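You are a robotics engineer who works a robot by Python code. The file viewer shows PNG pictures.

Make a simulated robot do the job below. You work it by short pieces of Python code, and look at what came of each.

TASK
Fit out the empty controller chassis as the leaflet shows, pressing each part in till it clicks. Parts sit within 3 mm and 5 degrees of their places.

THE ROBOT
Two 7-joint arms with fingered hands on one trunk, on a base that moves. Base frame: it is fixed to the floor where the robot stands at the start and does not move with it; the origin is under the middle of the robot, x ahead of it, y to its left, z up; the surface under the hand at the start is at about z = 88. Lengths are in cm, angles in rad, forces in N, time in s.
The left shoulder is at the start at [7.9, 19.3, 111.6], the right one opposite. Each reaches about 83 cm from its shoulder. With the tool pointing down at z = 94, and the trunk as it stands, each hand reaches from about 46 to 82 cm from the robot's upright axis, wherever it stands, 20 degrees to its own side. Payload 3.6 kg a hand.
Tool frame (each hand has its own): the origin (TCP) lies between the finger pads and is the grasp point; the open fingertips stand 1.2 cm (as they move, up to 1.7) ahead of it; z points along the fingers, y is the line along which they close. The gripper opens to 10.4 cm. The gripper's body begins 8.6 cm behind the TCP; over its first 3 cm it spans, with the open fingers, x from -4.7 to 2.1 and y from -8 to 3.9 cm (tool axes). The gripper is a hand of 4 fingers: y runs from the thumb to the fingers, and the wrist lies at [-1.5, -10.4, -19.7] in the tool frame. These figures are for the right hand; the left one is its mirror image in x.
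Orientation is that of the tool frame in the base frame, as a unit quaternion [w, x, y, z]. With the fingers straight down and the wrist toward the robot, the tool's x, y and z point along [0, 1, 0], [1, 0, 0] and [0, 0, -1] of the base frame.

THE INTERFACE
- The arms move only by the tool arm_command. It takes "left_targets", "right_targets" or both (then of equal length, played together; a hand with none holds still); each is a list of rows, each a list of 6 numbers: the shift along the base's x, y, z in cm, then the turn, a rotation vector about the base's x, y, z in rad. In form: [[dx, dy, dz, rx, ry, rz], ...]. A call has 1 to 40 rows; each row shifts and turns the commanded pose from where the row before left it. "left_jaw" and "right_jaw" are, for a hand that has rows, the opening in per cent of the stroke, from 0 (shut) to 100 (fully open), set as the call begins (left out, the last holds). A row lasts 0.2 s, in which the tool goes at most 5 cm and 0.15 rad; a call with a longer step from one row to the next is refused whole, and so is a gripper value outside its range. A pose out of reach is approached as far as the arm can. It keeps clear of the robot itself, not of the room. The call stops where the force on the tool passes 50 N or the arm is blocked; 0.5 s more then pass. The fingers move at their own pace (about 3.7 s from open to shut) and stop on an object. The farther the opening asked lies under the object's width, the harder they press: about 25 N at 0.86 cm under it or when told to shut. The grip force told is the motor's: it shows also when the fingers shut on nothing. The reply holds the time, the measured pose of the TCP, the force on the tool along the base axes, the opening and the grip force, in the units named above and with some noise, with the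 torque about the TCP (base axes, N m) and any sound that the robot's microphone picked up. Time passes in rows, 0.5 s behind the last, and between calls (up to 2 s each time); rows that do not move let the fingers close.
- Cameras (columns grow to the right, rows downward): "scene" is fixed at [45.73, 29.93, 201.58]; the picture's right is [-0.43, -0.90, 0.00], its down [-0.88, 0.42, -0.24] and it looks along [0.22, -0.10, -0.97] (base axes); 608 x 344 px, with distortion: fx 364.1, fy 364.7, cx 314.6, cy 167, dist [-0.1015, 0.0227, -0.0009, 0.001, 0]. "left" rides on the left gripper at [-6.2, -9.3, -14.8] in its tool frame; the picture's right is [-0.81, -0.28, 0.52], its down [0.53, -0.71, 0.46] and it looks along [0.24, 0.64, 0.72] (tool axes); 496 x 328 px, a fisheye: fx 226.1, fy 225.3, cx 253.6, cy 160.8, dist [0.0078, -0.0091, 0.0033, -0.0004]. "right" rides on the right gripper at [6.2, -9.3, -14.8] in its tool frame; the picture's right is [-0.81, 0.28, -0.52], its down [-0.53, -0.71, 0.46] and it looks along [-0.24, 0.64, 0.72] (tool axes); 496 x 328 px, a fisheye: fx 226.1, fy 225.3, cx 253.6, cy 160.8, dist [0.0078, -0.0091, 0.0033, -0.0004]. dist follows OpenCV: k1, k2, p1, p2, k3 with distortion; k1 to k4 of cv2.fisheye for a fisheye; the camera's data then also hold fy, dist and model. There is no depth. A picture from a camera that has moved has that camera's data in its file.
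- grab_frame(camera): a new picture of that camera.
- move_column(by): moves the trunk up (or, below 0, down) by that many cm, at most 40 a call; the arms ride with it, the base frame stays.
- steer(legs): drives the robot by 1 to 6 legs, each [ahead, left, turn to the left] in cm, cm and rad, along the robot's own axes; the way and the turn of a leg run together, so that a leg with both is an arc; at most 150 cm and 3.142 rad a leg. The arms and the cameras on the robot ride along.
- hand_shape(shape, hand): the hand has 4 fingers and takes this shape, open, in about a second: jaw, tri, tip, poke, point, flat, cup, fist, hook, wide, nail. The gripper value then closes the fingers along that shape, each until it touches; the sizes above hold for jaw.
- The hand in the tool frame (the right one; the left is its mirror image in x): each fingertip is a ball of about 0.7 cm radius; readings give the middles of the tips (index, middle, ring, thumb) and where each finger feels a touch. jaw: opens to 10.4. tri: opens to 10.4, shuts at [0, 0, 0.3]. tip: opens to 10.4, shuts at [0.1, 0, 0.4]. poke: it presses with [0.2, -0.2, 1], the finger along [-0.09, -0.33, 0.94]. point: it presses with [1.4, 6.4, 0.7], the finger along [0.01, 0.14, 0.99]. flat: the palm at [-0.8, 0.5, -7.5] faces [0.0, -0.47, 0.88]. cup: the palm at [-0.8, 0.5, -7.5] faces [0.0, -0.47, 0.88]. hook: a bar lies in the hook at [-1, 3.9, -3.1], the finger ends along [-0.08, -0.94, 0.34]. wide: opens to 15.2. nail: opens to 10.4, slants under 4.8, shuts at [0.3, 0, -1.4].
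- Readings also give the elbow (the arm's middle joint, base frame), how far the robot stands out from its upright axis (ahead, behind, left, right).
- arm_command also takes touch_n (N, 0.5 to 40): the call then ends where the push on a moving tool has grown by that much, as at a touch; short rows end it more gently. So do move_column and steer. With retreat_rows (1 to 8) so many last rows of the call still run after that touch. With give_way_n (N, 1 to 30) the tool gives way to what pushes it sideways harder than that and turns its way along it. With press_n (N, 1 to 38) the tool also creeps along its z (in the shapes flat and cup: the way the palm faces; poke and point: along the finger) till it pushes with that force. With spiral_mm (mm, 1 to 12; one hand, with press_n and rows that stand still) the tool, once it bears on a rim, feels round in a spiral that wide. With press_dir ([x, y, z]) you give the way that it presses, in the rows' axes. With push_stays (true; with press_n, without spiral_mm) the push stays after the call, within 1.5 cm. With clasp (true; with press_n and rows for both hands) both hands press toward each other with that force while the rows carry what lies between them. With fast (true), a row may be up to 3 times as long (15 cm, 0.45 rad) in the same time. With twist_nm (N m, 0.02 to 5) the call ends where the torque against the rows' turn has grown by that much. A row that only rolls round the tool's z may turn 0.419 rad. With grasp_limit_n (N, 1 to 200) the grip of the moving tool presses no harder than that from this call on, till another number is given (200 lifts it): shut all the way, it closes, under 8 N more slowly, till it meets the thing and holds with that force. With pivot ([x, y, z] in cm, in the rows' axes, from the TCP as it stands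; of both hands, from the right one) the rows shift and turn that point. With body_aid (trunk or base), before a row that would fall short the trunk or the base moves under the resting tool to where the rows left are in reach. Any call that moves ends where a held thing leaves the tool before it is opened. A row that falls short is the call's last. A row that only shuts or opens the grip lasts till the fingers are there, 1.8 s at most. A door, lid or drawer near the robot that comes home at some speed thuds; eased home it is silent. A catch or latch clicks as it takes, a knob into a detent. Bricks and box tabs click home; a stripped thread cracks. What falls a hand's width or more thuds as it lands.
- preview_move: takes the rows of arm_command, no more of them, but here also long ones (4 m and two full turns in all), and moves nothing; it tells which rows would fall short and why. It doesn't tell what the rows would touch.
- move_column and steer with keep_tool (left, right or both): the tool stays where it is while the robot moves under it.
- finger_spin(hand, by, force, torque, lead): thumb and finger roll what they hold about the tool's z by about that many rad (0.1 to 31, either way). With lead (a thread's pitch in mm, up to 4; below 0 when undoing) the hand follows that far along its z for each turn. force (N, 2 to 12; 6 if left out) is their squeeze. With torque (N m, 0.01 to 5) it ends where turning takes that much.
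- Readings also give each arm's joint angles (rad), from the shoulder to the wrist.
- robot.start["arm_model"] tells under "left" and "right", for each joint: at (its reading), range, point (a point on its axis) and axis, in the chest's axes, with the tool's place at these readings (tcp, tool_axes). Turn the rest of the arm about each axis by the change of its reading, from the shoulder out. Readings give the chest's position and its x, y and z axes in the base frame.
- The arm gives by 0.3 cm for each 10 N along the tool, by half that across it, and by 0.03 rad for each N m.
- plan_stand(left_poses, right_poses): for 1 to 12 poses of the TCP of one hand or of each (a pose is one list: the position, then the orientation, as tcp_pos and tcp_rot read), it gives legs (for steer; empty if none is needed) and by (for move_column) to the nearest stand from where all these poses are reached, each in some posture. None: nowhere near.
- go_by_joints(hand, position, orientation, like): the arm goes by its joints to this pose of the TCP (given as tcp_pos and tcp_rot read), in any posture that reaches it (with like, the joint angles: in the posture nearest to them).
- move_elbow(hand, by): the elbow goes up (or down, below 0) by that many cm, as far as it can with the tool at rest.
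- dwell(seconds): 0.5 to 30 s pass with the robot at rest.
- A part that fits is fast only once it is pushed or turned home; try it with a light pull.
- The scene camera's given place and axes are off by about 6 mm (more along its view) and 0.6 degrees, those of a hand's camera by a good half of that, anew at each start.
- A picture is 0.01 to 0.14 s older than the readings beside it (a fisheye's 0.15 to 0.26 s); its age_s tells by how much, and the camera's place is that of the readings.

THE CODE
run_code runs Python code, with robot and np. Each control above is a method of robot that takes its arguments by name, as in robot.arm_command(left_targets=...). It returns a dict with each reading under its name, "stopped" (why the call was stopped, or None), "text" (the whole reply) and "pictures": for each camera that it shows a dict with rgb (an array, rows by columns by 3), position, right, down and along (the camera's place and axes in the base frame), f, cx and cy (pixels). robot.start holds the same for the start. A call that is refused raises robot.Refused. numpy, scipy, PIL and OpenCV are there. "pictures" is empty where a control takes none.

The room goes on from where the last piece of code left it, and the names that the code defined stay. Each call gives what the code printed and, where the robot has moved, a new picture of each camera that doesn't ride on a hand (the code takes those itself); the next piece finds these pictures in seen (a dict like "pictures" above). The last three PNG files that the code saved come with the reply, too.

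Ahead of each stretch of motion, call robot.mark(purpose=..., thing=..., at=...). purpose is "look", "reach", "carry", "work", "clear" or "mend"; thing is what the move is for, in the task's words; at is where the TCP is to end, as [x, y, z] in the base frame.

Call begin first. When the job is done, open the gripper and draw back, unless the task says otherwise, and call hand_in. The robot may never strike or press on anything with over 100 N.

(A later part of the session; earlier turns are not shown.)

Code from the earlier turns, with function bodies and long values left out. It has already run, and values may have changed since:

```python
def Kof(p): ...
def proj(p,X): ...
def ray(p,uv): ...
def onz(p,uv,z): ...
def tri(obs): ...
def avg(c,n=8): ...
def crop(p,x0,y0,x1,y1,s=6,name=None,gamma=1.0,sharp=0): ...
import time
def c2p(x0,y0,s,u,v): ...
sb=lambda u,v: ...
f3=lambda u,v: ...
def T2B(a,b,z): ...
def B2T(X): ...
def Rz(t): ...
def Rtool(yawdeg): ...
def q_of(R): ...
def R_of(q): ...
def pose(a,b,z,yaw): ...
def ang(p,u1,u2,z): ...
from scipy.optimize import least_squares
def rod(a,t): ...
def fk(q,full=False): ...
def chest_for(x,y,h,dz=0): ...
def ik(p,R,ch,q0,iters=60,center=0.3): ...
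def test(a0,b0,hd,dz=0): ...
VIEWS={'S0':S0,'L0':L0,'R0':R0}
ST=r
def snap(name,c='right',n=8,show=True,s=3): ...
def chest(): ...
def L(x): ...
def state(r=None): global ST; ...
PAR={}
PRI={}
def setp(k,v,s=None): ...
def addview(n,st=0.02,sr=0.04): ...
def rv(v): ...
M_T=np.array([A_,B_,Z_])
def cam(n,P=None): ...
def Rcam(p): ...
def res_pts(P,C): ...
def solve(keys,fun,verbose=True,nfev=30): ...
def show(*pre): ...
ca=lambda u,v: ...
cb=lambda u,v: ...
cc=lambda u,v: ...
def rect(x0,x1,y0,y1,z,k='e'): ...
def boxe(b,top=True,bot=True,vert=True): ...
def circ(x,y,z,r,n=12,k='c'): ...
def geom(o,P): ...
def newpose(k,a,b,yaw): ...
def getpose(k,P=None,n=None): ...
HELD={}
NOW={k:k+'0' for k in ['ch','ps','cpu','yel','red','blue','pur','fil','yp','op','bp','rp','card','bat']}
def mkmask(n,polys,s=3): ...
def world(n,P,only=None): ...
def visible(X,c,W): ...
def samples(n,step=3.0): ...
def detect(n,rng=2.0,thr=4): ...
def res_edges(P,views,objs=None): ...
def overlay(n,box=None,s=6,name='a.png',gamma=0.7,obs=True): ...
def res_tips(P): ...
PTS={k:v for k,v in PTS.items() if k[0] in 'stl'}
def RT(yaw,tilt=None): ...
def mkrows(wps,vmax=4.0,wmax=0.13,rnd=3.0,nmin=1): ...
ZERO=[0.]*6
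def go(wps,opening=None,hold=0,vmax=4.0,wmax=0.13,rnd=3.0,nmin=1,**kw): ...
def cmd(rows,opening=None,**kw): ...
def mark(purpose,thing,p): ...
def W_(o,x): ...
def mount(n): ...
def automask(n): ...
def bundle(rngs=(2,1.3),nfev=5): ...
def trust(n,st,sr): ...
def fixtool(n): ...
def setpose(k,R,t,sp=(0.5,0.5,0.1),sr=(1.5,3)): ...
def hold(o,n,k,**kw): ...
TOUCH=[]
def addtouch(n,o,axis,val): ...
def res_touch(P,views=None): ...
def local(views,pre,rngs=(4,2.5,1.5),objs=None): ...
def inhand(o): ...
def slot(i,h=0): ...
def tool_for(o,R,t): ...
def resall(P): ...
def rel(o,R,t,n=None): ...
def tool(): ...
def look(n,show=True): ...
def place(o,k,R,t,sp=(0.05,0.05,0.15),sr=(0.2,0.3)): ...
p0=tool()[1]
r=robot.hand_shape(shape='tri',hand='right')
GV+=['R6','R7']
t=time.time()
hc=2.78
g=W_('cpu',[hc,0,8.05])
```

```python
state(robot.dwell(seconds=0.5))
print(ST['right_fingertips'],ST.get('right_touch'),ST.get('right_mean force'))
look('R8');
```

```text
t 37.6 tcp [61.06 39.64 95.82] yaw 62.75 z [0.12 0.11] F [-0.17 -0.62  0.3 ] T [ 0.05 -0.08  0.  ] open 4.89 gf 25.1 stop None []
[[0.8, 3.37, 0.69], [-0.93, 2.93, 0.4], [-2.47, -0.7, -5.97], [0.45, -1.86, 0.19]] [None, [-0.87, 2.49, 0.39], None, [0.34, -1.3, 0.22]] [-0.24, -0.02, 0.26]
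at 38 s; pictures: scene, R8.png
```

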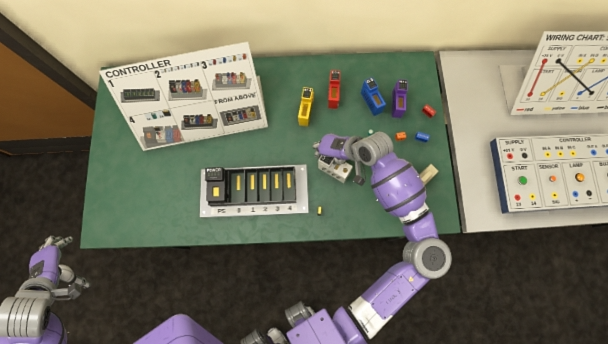

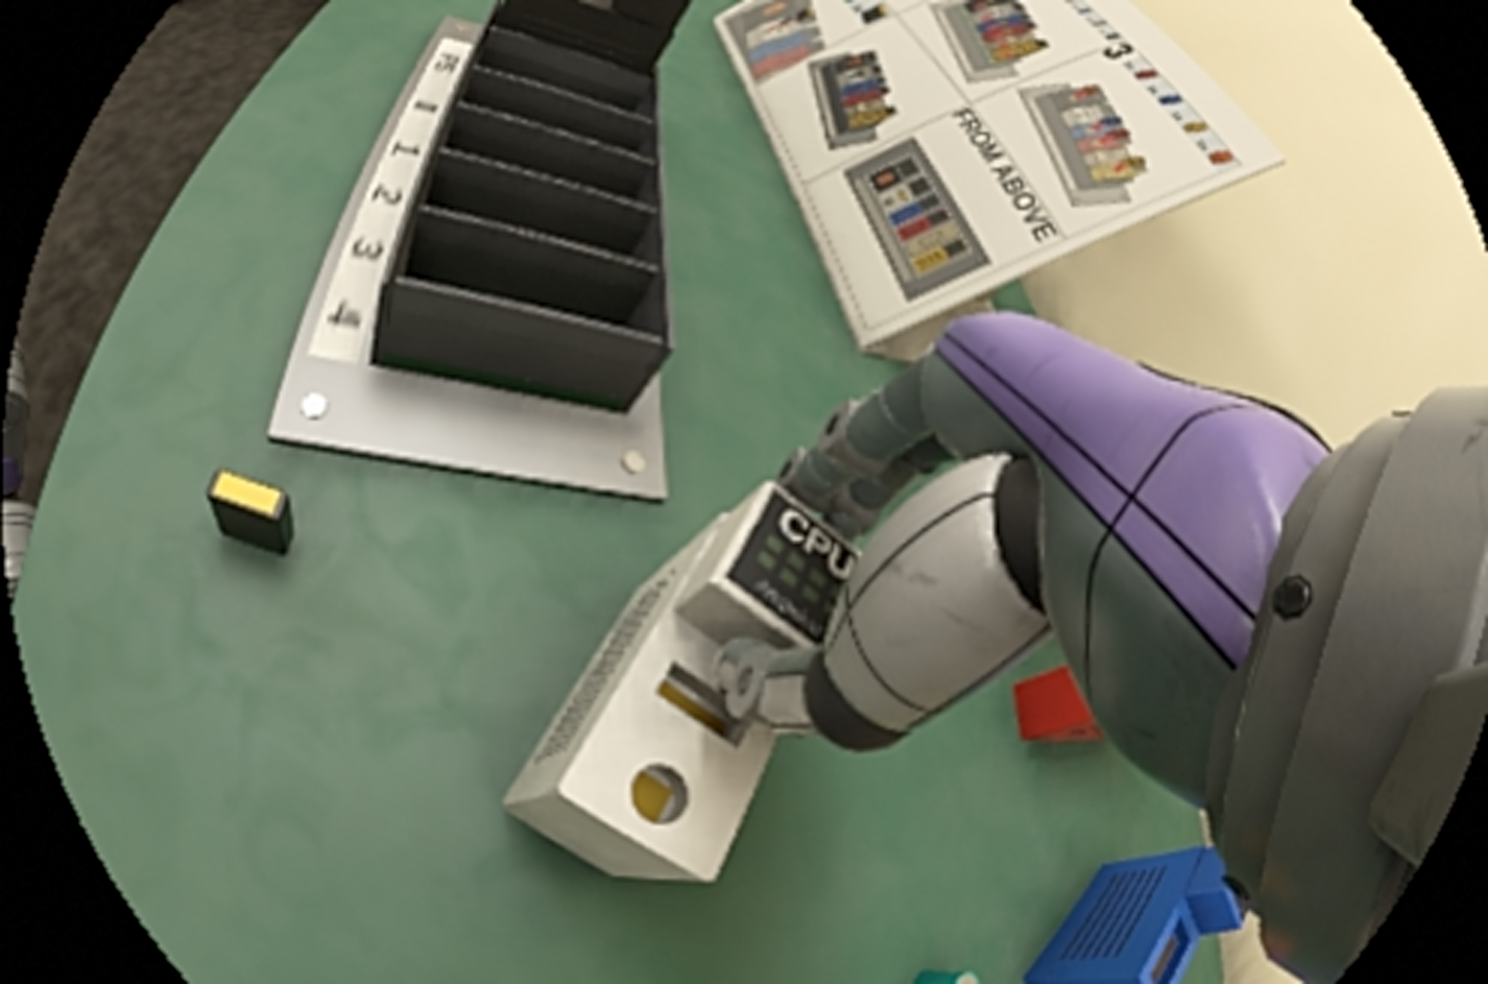

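```python
state(robot.dwell(seconds=1.0))
print(ST['right_fingertips'],ST.get('right_touch'),ST.get('right_mean force'))
look('R8');
```

```text
t 38.6 tcp [61.07 39.63 95.83] yaw 62.75 z [0.23 0.11] F [ 0.25 -0.33  0.4 ] T [ 0.09 -0.05 -0.03] open 4.44 gf 24.7 stop None []
[[0.87, 3.19, 0.66], [-0.86, 2.78, 0.39], [-2.54, -0.56, -6.51], [0.35, -1.78, 0.2]] [[0.8, 2.58, 0.57], [-0.83, 2.42, 0.45], None, [0.2, -1.37, 0.25]] [0.17, -0.1, 0.27]
at 39 s; pictures: scene, R8.png
```

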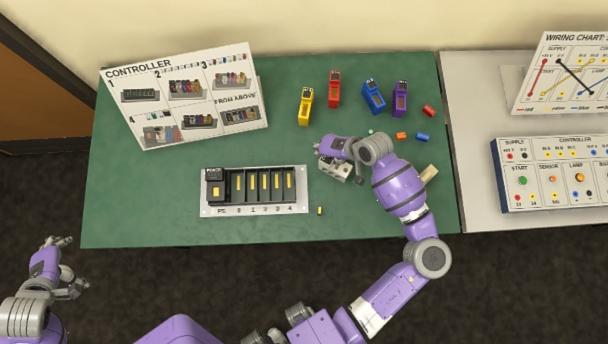

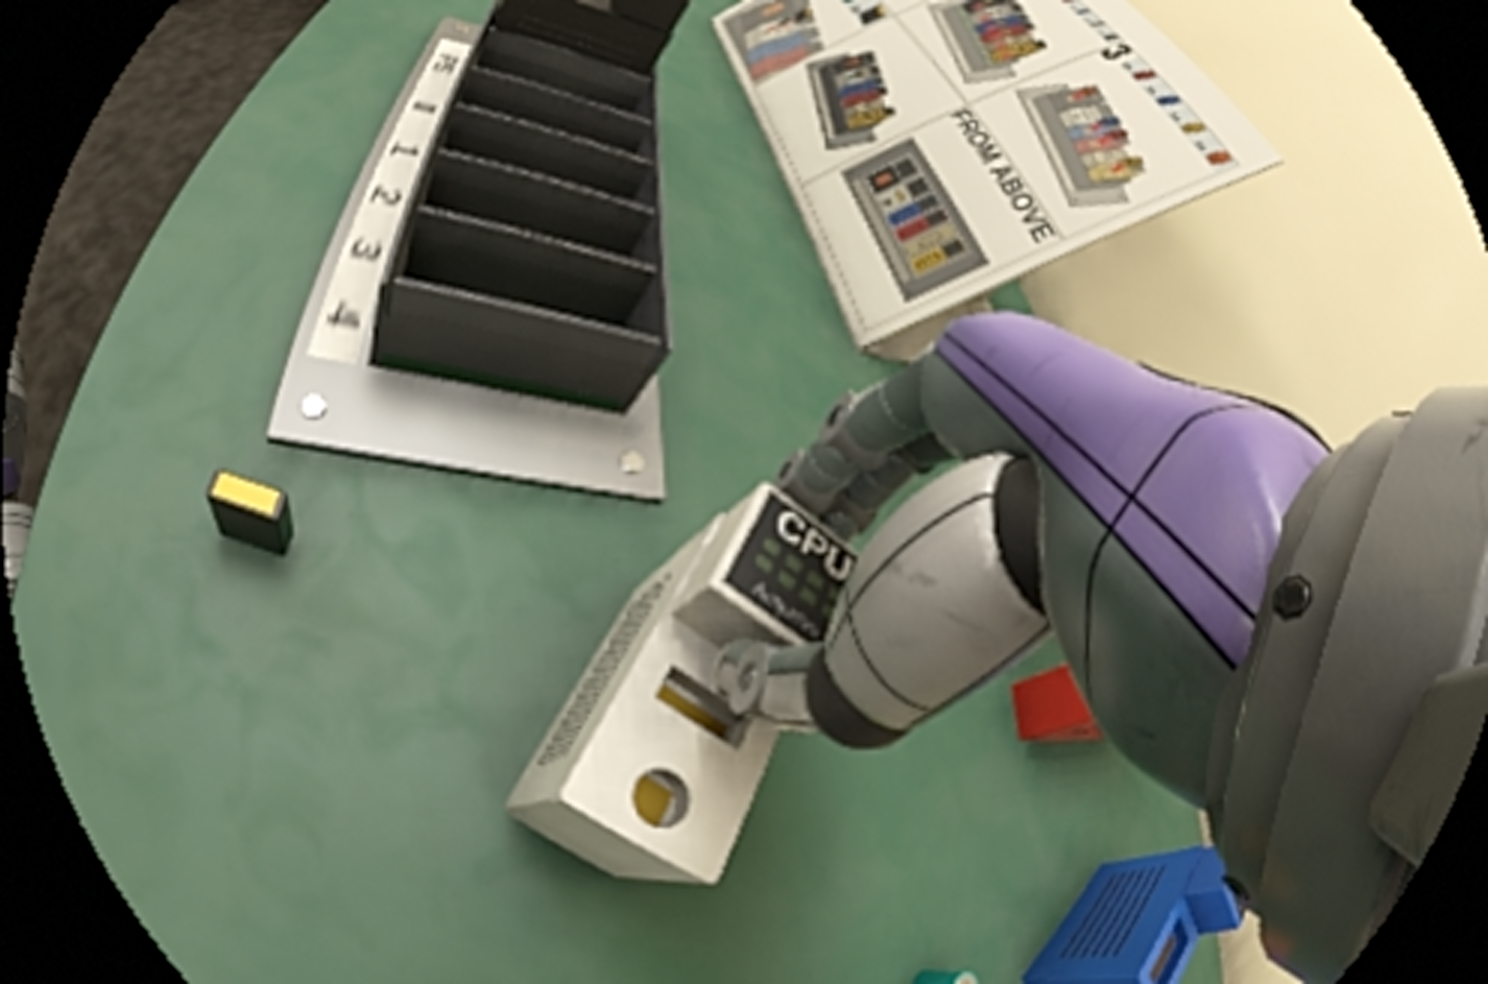

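```python
def pnp(n,o,pairs):
    k=VIEWS[n]['objs'][o];X=np.array([p[0] for p in pairs],float);U=np.array([p[1] for p in pairs])
    def f(P):
        R,t=getpose(k,P,n);return (proj(cam(n,P),X@R.T+t)-U).ravel()/1.0
    keys=[x for x in PAR if x.split('.')[0]==k]
    s=least_squares(lambda x:np.r_[f({**PAR,**dict(zip(keys,x))}),[(v-PRI[kk][0])/PRI[kk][1] for kk,v in zip(keys,x)]],[PAR[x] for x in keys]);PAR.update(zip(keys,map(float,s.x)));print(np.round(s.fun,1))
def modpts(o):
    W=PAR['D.'+{'ps':'Wps','cpu':'Wcpu'}.get(o,'Wio')]/2;l=PAR['D.L']/2;H=PAR['D.H'];HH=PAR['D.HH'];w=W-PAR['D.hin']
    return dict(hBL=(PAR['D.hx1'],w,HH),hFL=(PAR['D.hx0'],w,HH),hFR=(PAR['D.hx0'],-w,HH),tFL=(-l,W,H),tFR=(-l,-W,H),bFL=(-l,W,0),bFR=(-l,-W,0),bBL=(l,W,0))
hold('cpu','R8','cpuH',sp=(1,1,0.5),sr=(8,10));m=modpts('cpu')
pnp('R8','cpu',[(m['hBL'],f3(767,483)),(m['hFL'],f3(712,581)),(m['tFL'],f3(563,797)),(m['tFR'],f3(717,882)),(m['bFL'],f3(506,806)),((PAR['D.bx'],0,PAR['D.H']),f3(661,797))])
addtouch('R8','cpu',0,lambda P:(P['D.hx0']+P['D.hx1'])/2)
local(['R8'],['cpuH','R8'],rngs=(2,1.3));print(inhand('cpu'),res_touch(PAR))
overlay('R8',(150,120,320,310),7,'a.png')
```

```text
[-0.2 -0.5  0.4  0.7 -0.7 -0.3 -0.1 -0.2  0.   0.4  0.6 -0.  -0.2  0.7 -0.4 -0.6 -0.   0. ]
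rms 0.590189199517037 562
cpuH. a=59.62±0.01 b=37.60±0.01 z=0.07±0.03 yaw=56.88±0.09 rx=-0.73±0.11 ry=0.54±0.11
R8. t0=0.06±0.02 r0=-0.03±0.03 t1=0.11±0.01 r1=-0.02±0.03 t2=-0.05±0.01 r2=0.05±0.02
(array([[-0.1 ,  0.99, -0.01],
       [ 0.99,  0.1 ,  0.02],
       [ 0.02, -0.  , -1.  ]]), array([ 0.37, -2.46,  7.91])) [ 0.   -0.87  0.4   1.93]
at 39 s; pictures: a.png
```

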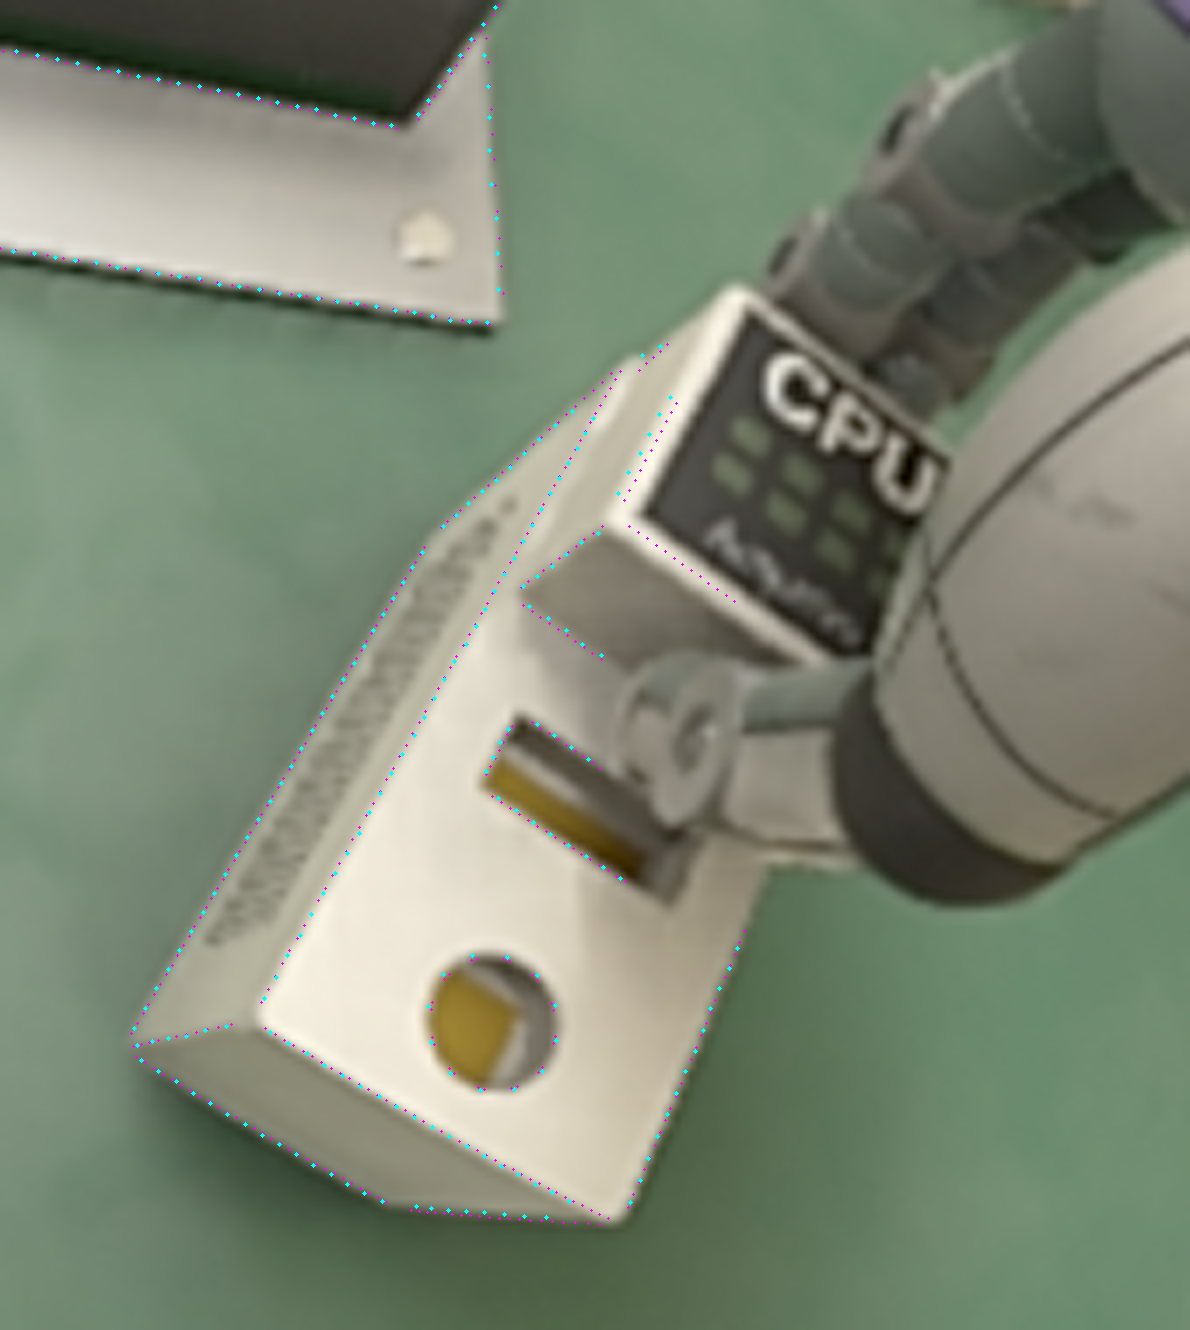

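```python
p0=tool()[1];pT,Rg=tool_for('cpu',*slot(1,PAR['D.cH']+1.6));pT=pT+[0,-0.7,0]
mark('carry','CPU module',pT)
go([(p0+[0,0,8.3],None),(pT+[0,-4,1.3],Rg),(pT,Rg)],hold=3,rnd=2.5)
print(ST['right_fingertips'],ST.get('right_touch'),ST.get('right_mean force'))
look('R9',show=False);hold('cpu','R9','cpuH2',sp=(0.3,0.3,0.15),sr=(3,3));addtouch('R9','cpu',0,lambda P:(P['D.hx0']+P['D.hx1'])/2)
trust('R9',0.08,0.12);local(['R9'],['cpuH2','R9'],rngs=(5,3,2,1.3));rel('cpu',*slot(1));print(inhand('cpu'),res_touch(PAR))
overlay('R9',(60,60,340,328),5,'a.png')
```

```text
t 41.9 tcp [ 57.07  67.28 102.61] yaw 6.29 z [ 1.02 -0.07] F [-0.03  0.85 -2.7 ] T [ 0.01 -0.05  0.  ] open 2.97 gf 24.7 stop None ["right joints allow a turn about the tool's z of: [1.92, -2.443]"]
[[0.87, 3.19, 0.66], [-0.86, 2.78, 0.39], [-2.48, -0.4, -6.51], [0.08, -1.97, 0.18]] [None, [-0.75, 2.39, 0.44], None, [0.1, -1.43, 0.24]] [-0.09, -0.06, -2.36]
rms 0.6893192265636533 492
cpuH2. a=54.96±0.01 b=67.29±0.01 z=6.95±0.03 yaw=2.69±0.10 rx=-0.51±0.10 ry=0.54±0.13
R9. t0=0.09±0.02 r0=0.08±0.05 t1=-0.21±0.02 r1=0.15±0.04 t2=0.13±0.02 r2=0.01±0.04
offset [ 0.29 -0.8   6.95] rot [-0.49  0.55  2.54]
(array([[-0.06,  1.  ,  0.  ],
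       [ 1.  ,  0.06,  0.03],
       [ 0.03,  0.01, -1.  ]]), array([ 0.24, -2.33,  7.88])) [ 0.   -0.87  0.4   1.93 -4.9 ]
at 42 s; pictures: scene, a.png
```

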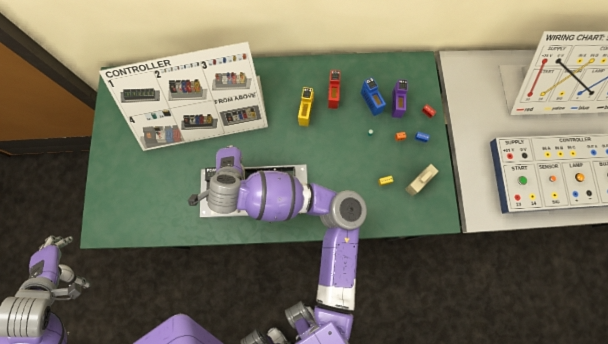

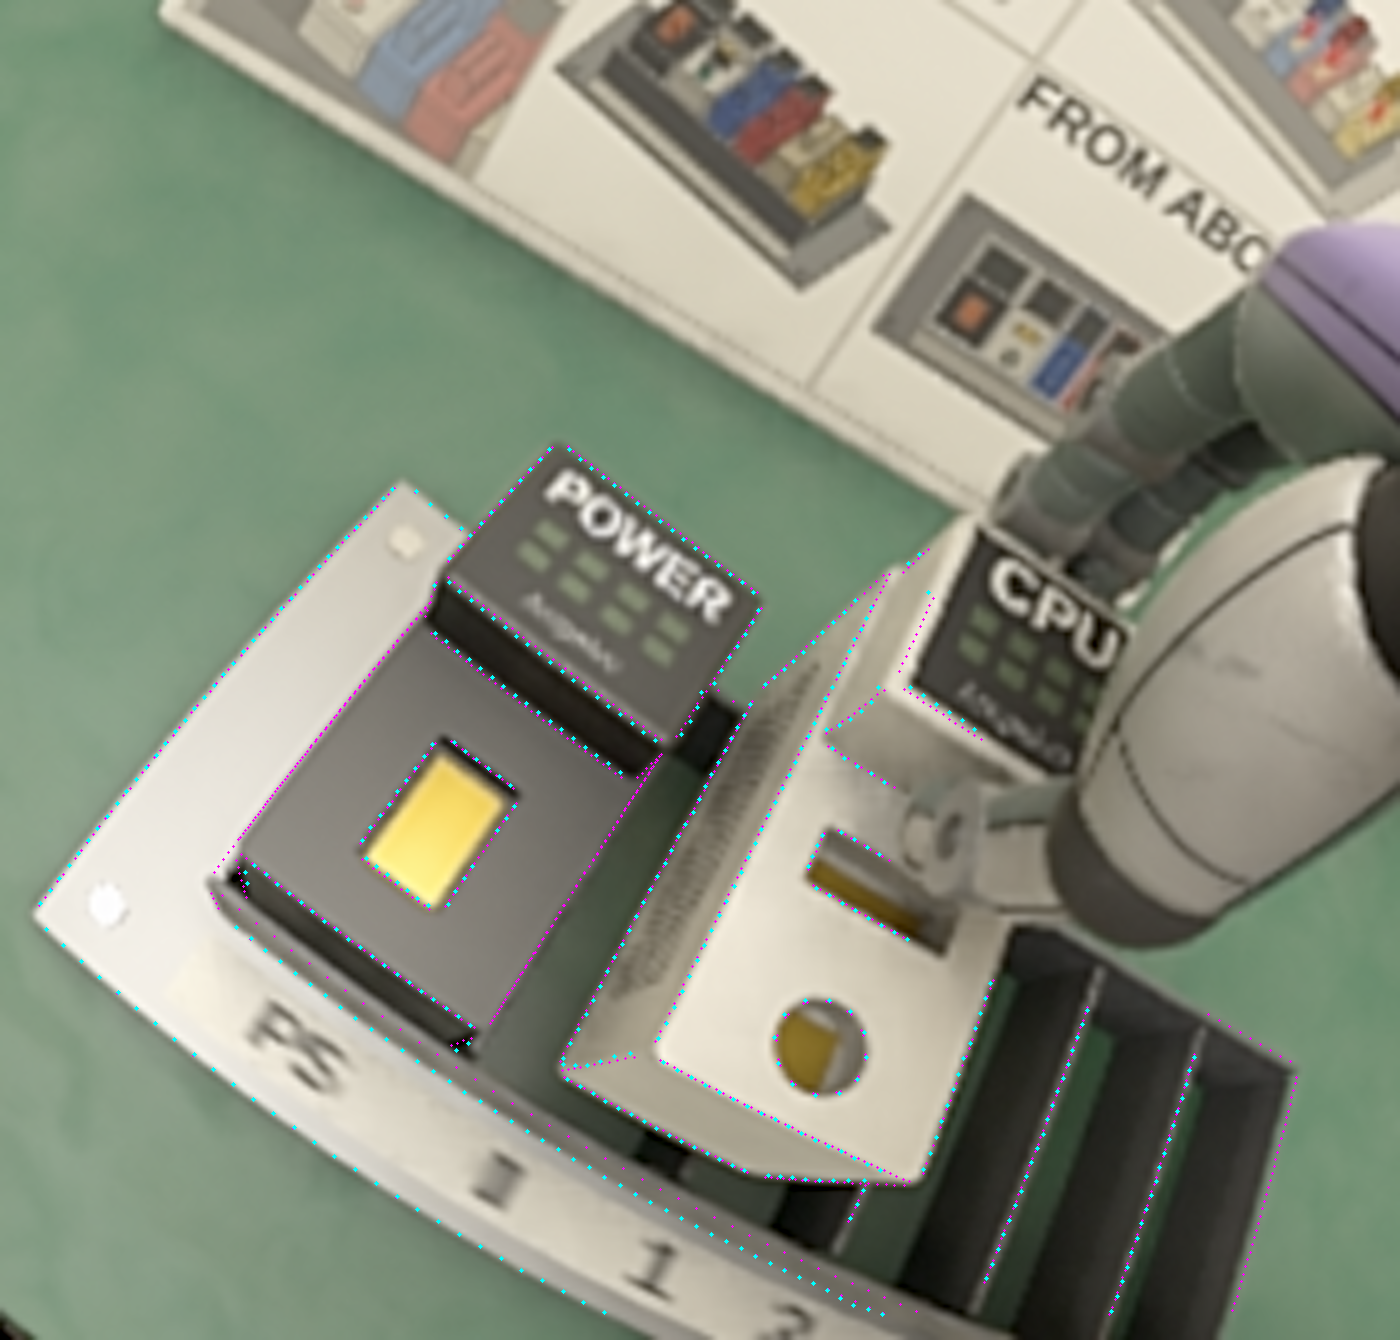

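```python
TOUCH=[t for t in TOUCH if t[0] not in('R8','R9')]
trust('R7',0.06,0.1);trust('R5',0.06,0.1);trust('R4',0.06,0.1);trust('R9',0.06,0.1);trust('R8',0.06,0.1)
GV+=['R9','R8'];bundle((1.3,));show('right.','D.zt','R4.','R5.','R6.','R7.','R8.','R9.','ch0.');rel('cpu',*slot(1));rel('ps',*slot(0))
p0=tool()[1];p1,Rg=tool_for('cpu',*slot(1,5.8));p2,_=tool_for('cpu',*slot(1,1.1))
mark('carry','CPU module',p2)
go([(p1,Rg),(p2,Rg)],vmax=0.45,wmax=0.03,rnd=0.2,touch_n=9)
rel('cpu',*slot(1));print(ST['right_fingertips'],ST.get('right_touch'))
```

```text
rms 0.5473667660697491 6070
right. t0=-0.49±0.06 r0=-0.02±0.04 t1=0.09±0.06 r1=0.06±0.05 t2=0.40±0.08 r2=-0.07±0.05
D.zt =87.84±0.11
R4. t0=-0.09±0.03 r0=-0.12±0.05 t1=0.01±0.03 r1=-0.07±0.05 t2=-0.07±0.03 r2=-0.01±0.04
R5. t0=-0.04±0.04 r0=-0.05±0.07 t1=-0.06±0.04 r1=0.06±0.08 t2=-0.07±0.03 r2=-0.04±0.07
R6. t0=-0.03±0.04 r0=0.04±0.07 t1=0.03±0.04 r1=-0.02±0.09 t2=-0.00±0.03 r2=0.00±0.06
R7. t0=-0.06±0.03 r0=-0.04±0.05 t1=-0.04±0.03 r1=0.08±0.05 t2=0.04±0.02 r2=-0.04±0.04
R8. t0=0.04±0.04 r0=-0.08±0.05 t1=0.10±0.03 r1=-0.03±0.06 t2=-0.07±0.02 r2=0.03±0.04
R9. t0=0.03±0.04 r0=0.01±0.06 t1=-0.13±0.04 r1=0.09±0.06 t2=0.06±0.03 r2=0.01±0.05
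ch0. a=54.61±0.03 b=63.54±0.03 yaw=0.21±0.05
offset [ 0.29 -0.78  6.97] rot [-0.53  0.48  2.57]
offset [-0.02  0.    1.6 ] rot [ 0.02 -0.25 -0.21]
t 45.6 tcp [56.79 68.08 97.46] yaw 3.84 z [1.42 0.34] F [ 1.82  3.15 -1.  ] T [ 0.06 -0.01  0.15] open 3.06 gf 25.0 stop stopped in row 16 (right hand): the force on the tool changed by as much as was asked; the commanded pose now lies on the row's line, as far along as the tool got ["right joints allow a turn about the tool's z of: [2.094, -2.793]", 'heard: snap', "stopped in row 16 (right hand): the force on the tool changed by as much as was asked; the commanded pose now lies on the row's line, as far along as the tool got"]
offset [-0.03  0.15  1.77] rot [0.   0.25 0.16]
[[0.87, 3.19, 0.66], [-0.97, 2.83, 0.36], [-2.48, -0.4, -6.51], [0.06, -1.96, 0.26]] [None, [-1.03, 2.36, 0.39], None, [-0.02, -1.48, 0.35]]
at 46 s; pictures: scene
```

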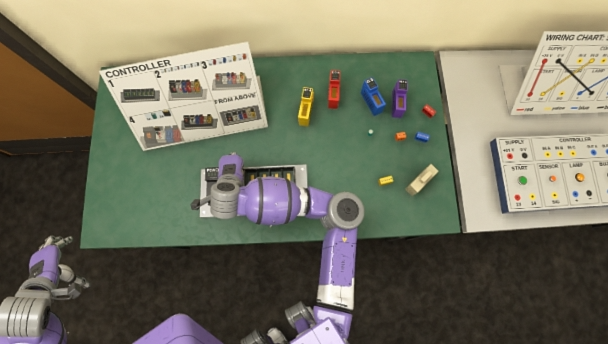

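```python
def presspull(thing,down=0.45,up=0.4):
    mark('work',thing,tool()[1])
    cmd([[0,0,-down/2,0,0,0]]*2+[ZERO]+[[0,0,(down+up)/3,0,0,0]]*3+[ZERO]*3);print('mean',ST.get('right_mean force'),ST.get('right_touch'))
presspull('CPU module');rel('cpu',*slot(1))
```

```text
t 47.5 tcp [56.79 68.06 97.51] yaw 3.84 z [1.26 0.3 ] F [ 3.77  5.49 -5.4 ] T [0.05 0.04 0.18] open 3.0 gf 24.7 stop None ["right joints allow a turn about the tool's z of: [2.094, -2.793]"]
mean [5.86, 4.15, -5.04] [None, [-1.08, 2.33, 0.43], None, [0.04, -1.46, 0.31]]
offset [-0.05  0.12  1.82] rot [-0.04  0.41  0.16]
at 48 s; pictures: scene
```

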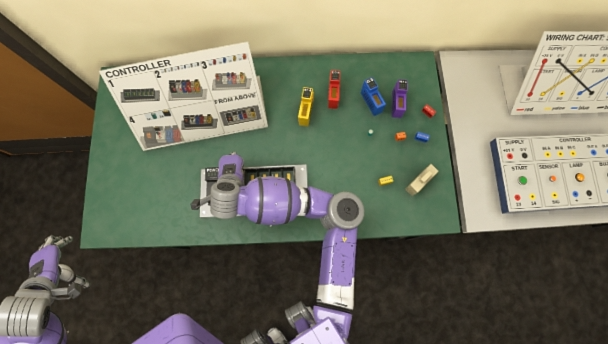

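```python
place('cpu','cpu1',*slot(1,1.6))
p0=tool()[1]
mark('clear','CPU module',p0+[0,0,5])
cmd([ZERO],opening=5.4);print(ST['right_fingertips'])
g=W_('fil',[0,0,11.8]);print(g)
mark('reach','filler module',g)
go([(p0+[0,0,5],None),(g+[0,2,2.0],RT(PAR['fil0.yaw']+90)),(g,None)],rnd=2.5,hold=3)
print(ST['right_fingertips'])
look('R10',show=False);trust('R10',0.06,0.1);local(['R10'],['R10'],rngs=(3,2));GV.append('R10');bundle((1.5,));show('fil0.','R10.','D.f')
overlay('R10',None,3,'a.png')
```

```text
t 49.2 tcp [56.7  67.98 97.64] yaw 3.84 z [1.26 0.3 ] F [-0.52  0.21  0.1 ] T [-0.01 -0.01  0.01] open 5.64 gf 0.0 stop None ["right joints allow a turn about the tool's z of: [2.094, -2.793]"]
[[0.87, 3.48, 0.43], [-0.91, 3.84, 0.46], [-2.54, -0.59, -5.8], [-0.04, -3.48, 0.27]]
[54.24 11.19 99.64]
t 53.6 tcp [54.24 11.17 99.85] yaw 40.53 z [-0.03  0.36] F [ 0.83  0.35 -0.1 ] T [-0.03 -0.   -0.06] open 5.41 gf 0.1 stop None ["right joints allow a turn about the tool's z of: [2.618, -0.524]"]
[[0.79, 3.53, 0.39], [-0.88, 3.36, 0.4], [-2.48, -0.72, -5.54], [-0.04, -3.48, 0.27]]
rms 0.7668964297274964 402
R10. t0=-0.24±0.02 r0=0.06±0.03 t1=0.08±0.02 r1=0.01±0.03 t2=-0.06±0.02 r2=-0.14±0.03
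rms 0.5695668956042803 6498
fil0. a=54.27±0.04 b=11.17±0.04 yaw=-49.25±0.14
R10. t0=-0.16±0.03 r0=0.05±0.05 t1=0.08±0.03 r1=0.07±0.05 t2=-0.05±0.03 r2=-0.12±0.04
D.f H=6.53±0.03 hL=3.82±0.04 hW=1.31±0.02 HH=8.89±0.03 z=1.57±0.05
at 54 s; pictures: scene, a.png
```

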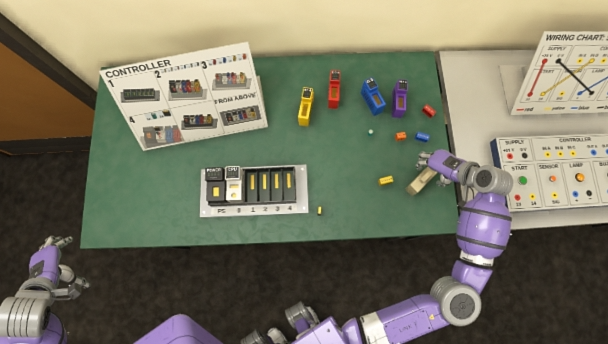

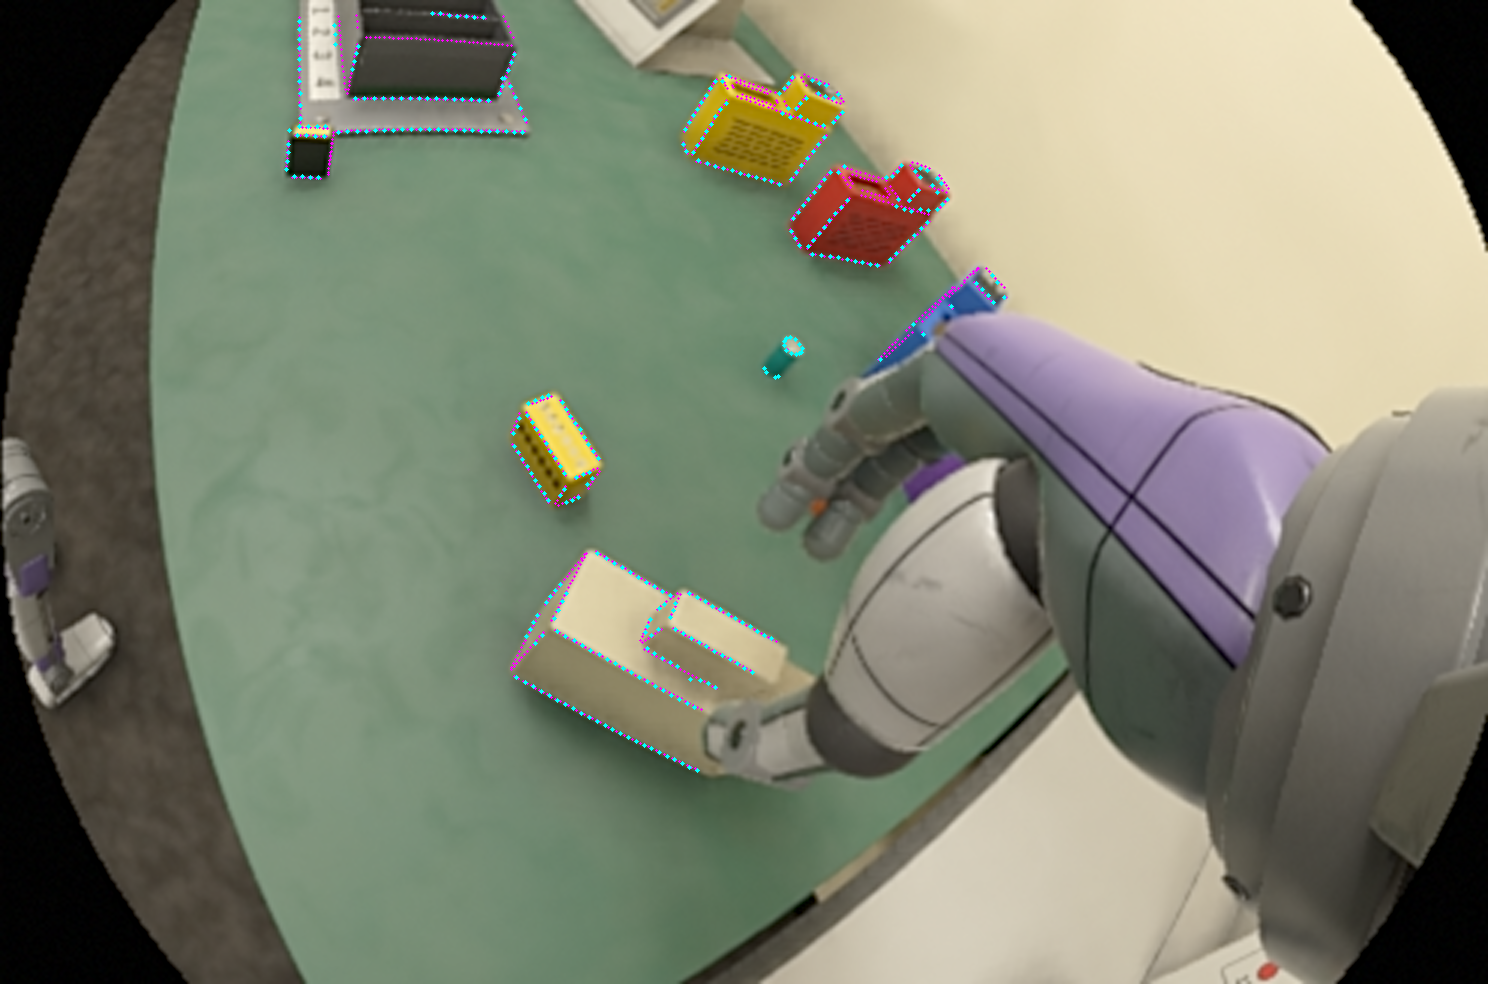

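```python
BIAS=np.zeros(3)
def ctool(n):
    p=VIEWS[n];raw=p.setdefault('raw',p['tool'])
    c1=cam(n);c0=cam(n,{**PAR,**{f'{n}.{x}{i}':0. for x in 'tr' for i in range(3)}})
    Q=c1['R'].T@c0['R'];return Q@raw[0],Q@(raw[1]-c0['position'])+c1['position']
def adopt(n):
    global BIAS
    p=VIEWS[n];old=p['tool'];p['tool']=ctool(n);BIAS=p['tool'][1]-p['raw'][1]
    for k in HELD:
        if HELD[k] is old: HELD[k]=p['tool']
    print('bias',BIAS)
def _tool(): return M_T@R_of(ST['right_tcp_rot']),B2T(ST['right_tcp_pos'])+BIAS
for n in ['R4','R5','R6','R7','R8','R9']: print(n,ctool(n)[1]-VIEWS[n]['raw'][1])
adopt('R10')
g=W_('fil',[0,0,8.0]);mark('reach','filler module',g)
go([(g,RT(PAR['fil0.yaw']+90))],opening=0,vmax=2.5,hold=9)
print(ST['right_fingertips'],ST.get('right_touch'),ST.get('right_mean force'))
look('R11',show=False);hold('fil','R11','filH',sp=(0.5,0.5,0.1),sr=(3,5));trust('R11',0.1,0.1)
local(['R11'],['filH','R11'],rngs=(6,4,2,1.3));adopt('R11');print(inhand('fil'));overlay('R11',(120,80,340,290),6)
```

```text
R4 [-0.01  0.07  0.05]
R5 [-0.1  -0.    0.07]
R6 [ 0.01 -0.04 -0.01]
R7 [-0.04  0.09 -0.04]
R8 [ 0.04 -0.09  0.05]
R9 [0.12 0.06 0.01]
bias [-0.19 -0.01 -0.1 ]
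t 56.7 tcp [54.25 11.23 95.96] yaw 40.78 z [ 0.11 -0.03] F [ 0.12 -0.28  0.1 ] T [ 0.02  0.07 -0.01] open 0.6 gf 24.9 stop None ["right joints allow a turn about the tool's z of: [2.618, -0.698]"]
[[0.49, 0.72, 0.45], [-1.42, 0.64, 0.31], [-2.55, -0.68, -6.38], [-0.08, -1.61, 0.32]] [[0.47, 0.33, 0.39], [-1.43, 0.2, 0.27], None, [-0.11, -1.04, 0.28]] [0.03, 0.0, 0.61]
rms 0.5909461479111567 377
filH. a=53.91±0.03 b=10.71±0.02 z=-0.04±0.05 yaw=-51.53±0.17 rx=-0.25±0.15 ry=0.81±0.16
R11. t0=-0.13±0.03 r0=0.10±0.05 t1=0.13±0.03 r1=-0.02±0.04 t2=-0.03±0.03 r2=-0.12±0.03
bias [-0.15 -0.1  -0.12]
(array([[-1.  , -0.04, -0.01],
       [-0.04,  1.  ,  0.02],
       [ 0.01,  0.02, -1.  ]]), array([-0.18, -0.56,  8.06]))
at 57 s; pictures: scene, a.png
```

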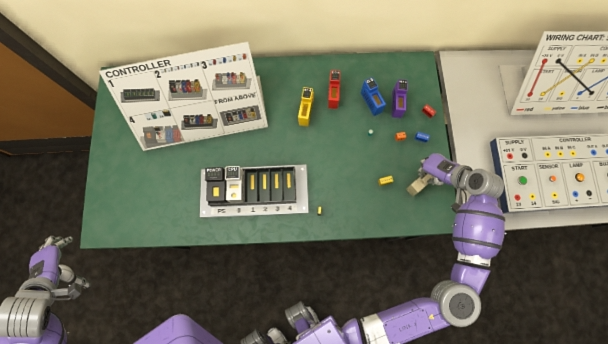

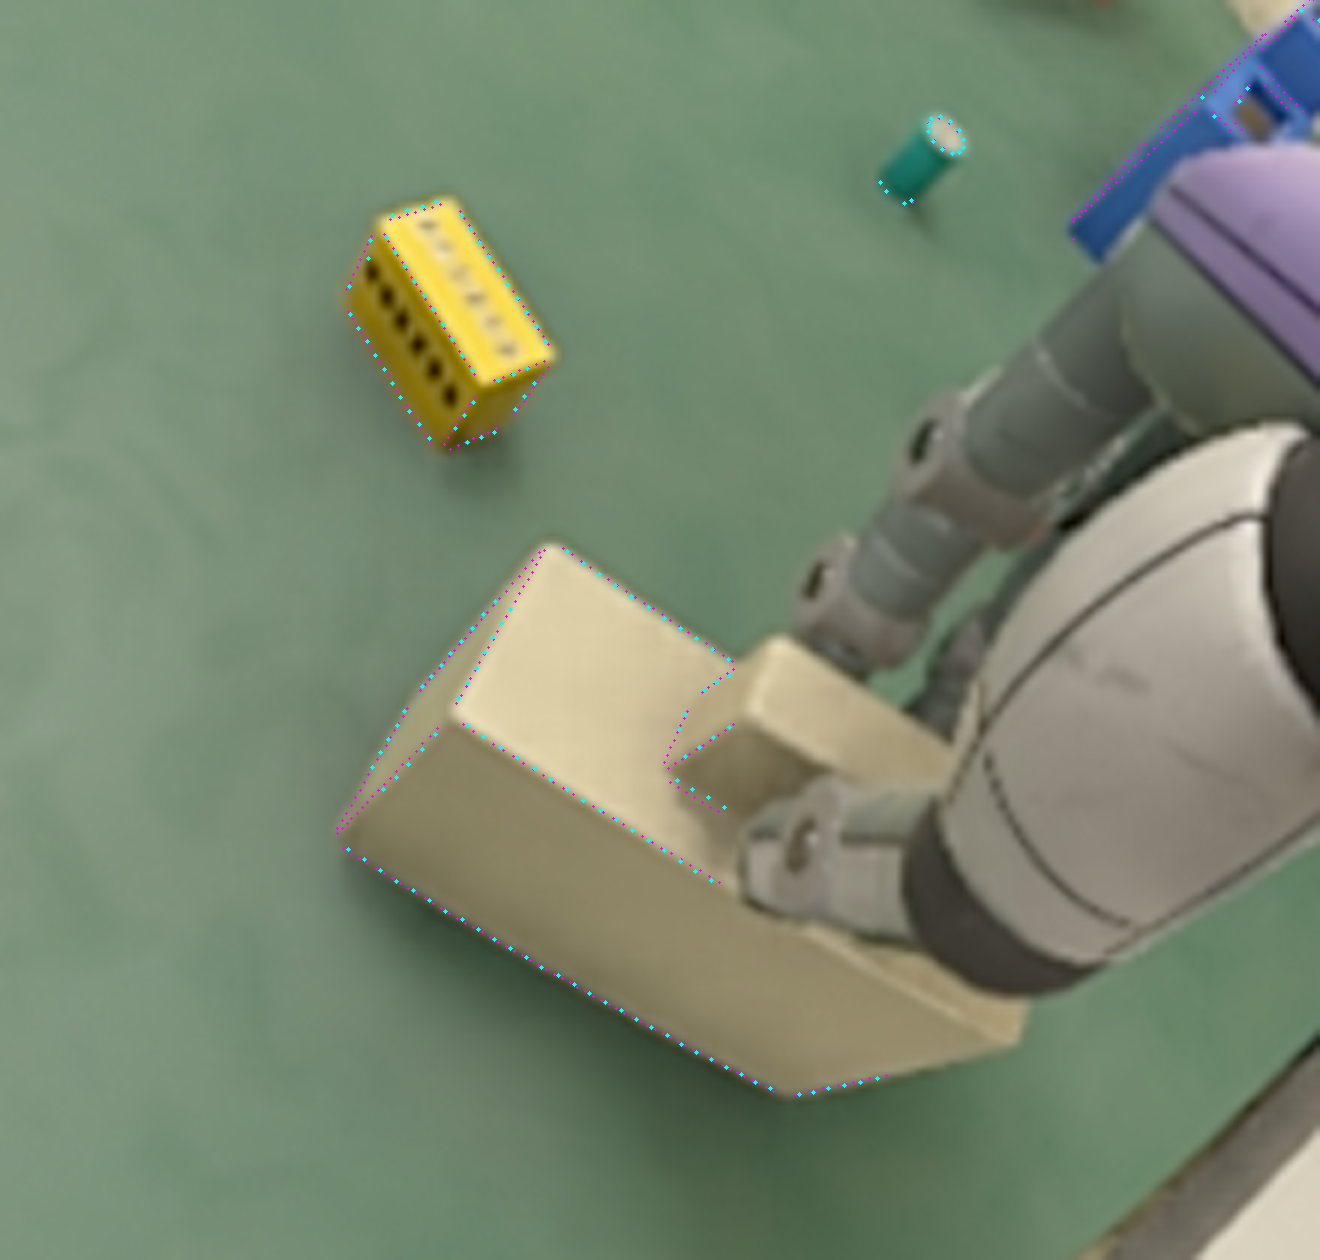

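```python
def carry(o,thing,i,n,side=0,lift=8.0,extra=()):
    p0=tool()[1];pT,Rg=tool_for(o,*slot(i,PAR['D.cH']+1.6));pT=pT+[0,side,0]
    mark('carry',thing,pT)
    go([(p0+[0,0,lift],None),*extra,(pT+[0,-3,1.3],Rg),(pT,Rg)],hold=3,rnd=2.5)
    check(o,i,n)
def check(o,i,n):
    print(ST['right_fingertips'],ST.get('right_touch'),ST.get('right_mean force'))
    look(n,show=False);hold(o,n,o+'H'+n,sp=(0.3,0.3,0.1),sr=(3,3))
    trust(n,0.1,0.12);local([n],[o+'H'+n,n],rngs=(5,3,2,1.3));adopt(n);rel(o,*slot(i));print(inhand(o))
    overlay(n,(60,60,340,328),5,'a.png')
carry('fil','filler module',4,'R12')
```

```text
t 61.0 tcp [ 54.55  56.63 102.73] yaw 92.66 z [0.63 0.85] F [-0.18 -0.08 -1.1 ] T [0.01 0.02 0.01] open 0.24 gf 25.0 stop None ["right joints allow a turn about the tool's z of: [3.665, -2.094]"]
[[1.04, 0.48, 0.44], [-0.63, 0.66, 0.34], [-2.53, -0.43, -6.65], [0.1, -1.75, 0.28]] [[0.99, 0.08, 0.41], [-0.59, 0.19, 0.26], None, [0.13, -1.25, 0.28]] [0.24, -0.02, -0.43]
rms 0.5729853852811351 451
filHR12. a=54.76±0.02 b=56.15±0.02 z=6.76±0.05 yaw=4.10±0.17 rx=0.75±0.16 ry=-0.49±0.17
R12. t0=0.06±0.04 r0=-0.05±0.06 t1=0.09±0.03 r1=0.02±0.07 t2=0.06±0.01 r2=-0.05±0.05
bias [ 0.09  0.01 -0.05]
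offset [0.11 0.02 6.76] rot [ 0.73 -0.52  3.86]
(array([[-1.  ,  0.03,  0.  ],
       [ 0.03,  1.  ,  0.  ],
       [-0.  ,  0.  , -1.  ]]), array([-0.07, -0.54,  8.05]))
at 61 s; pictures: scene, a.png
```

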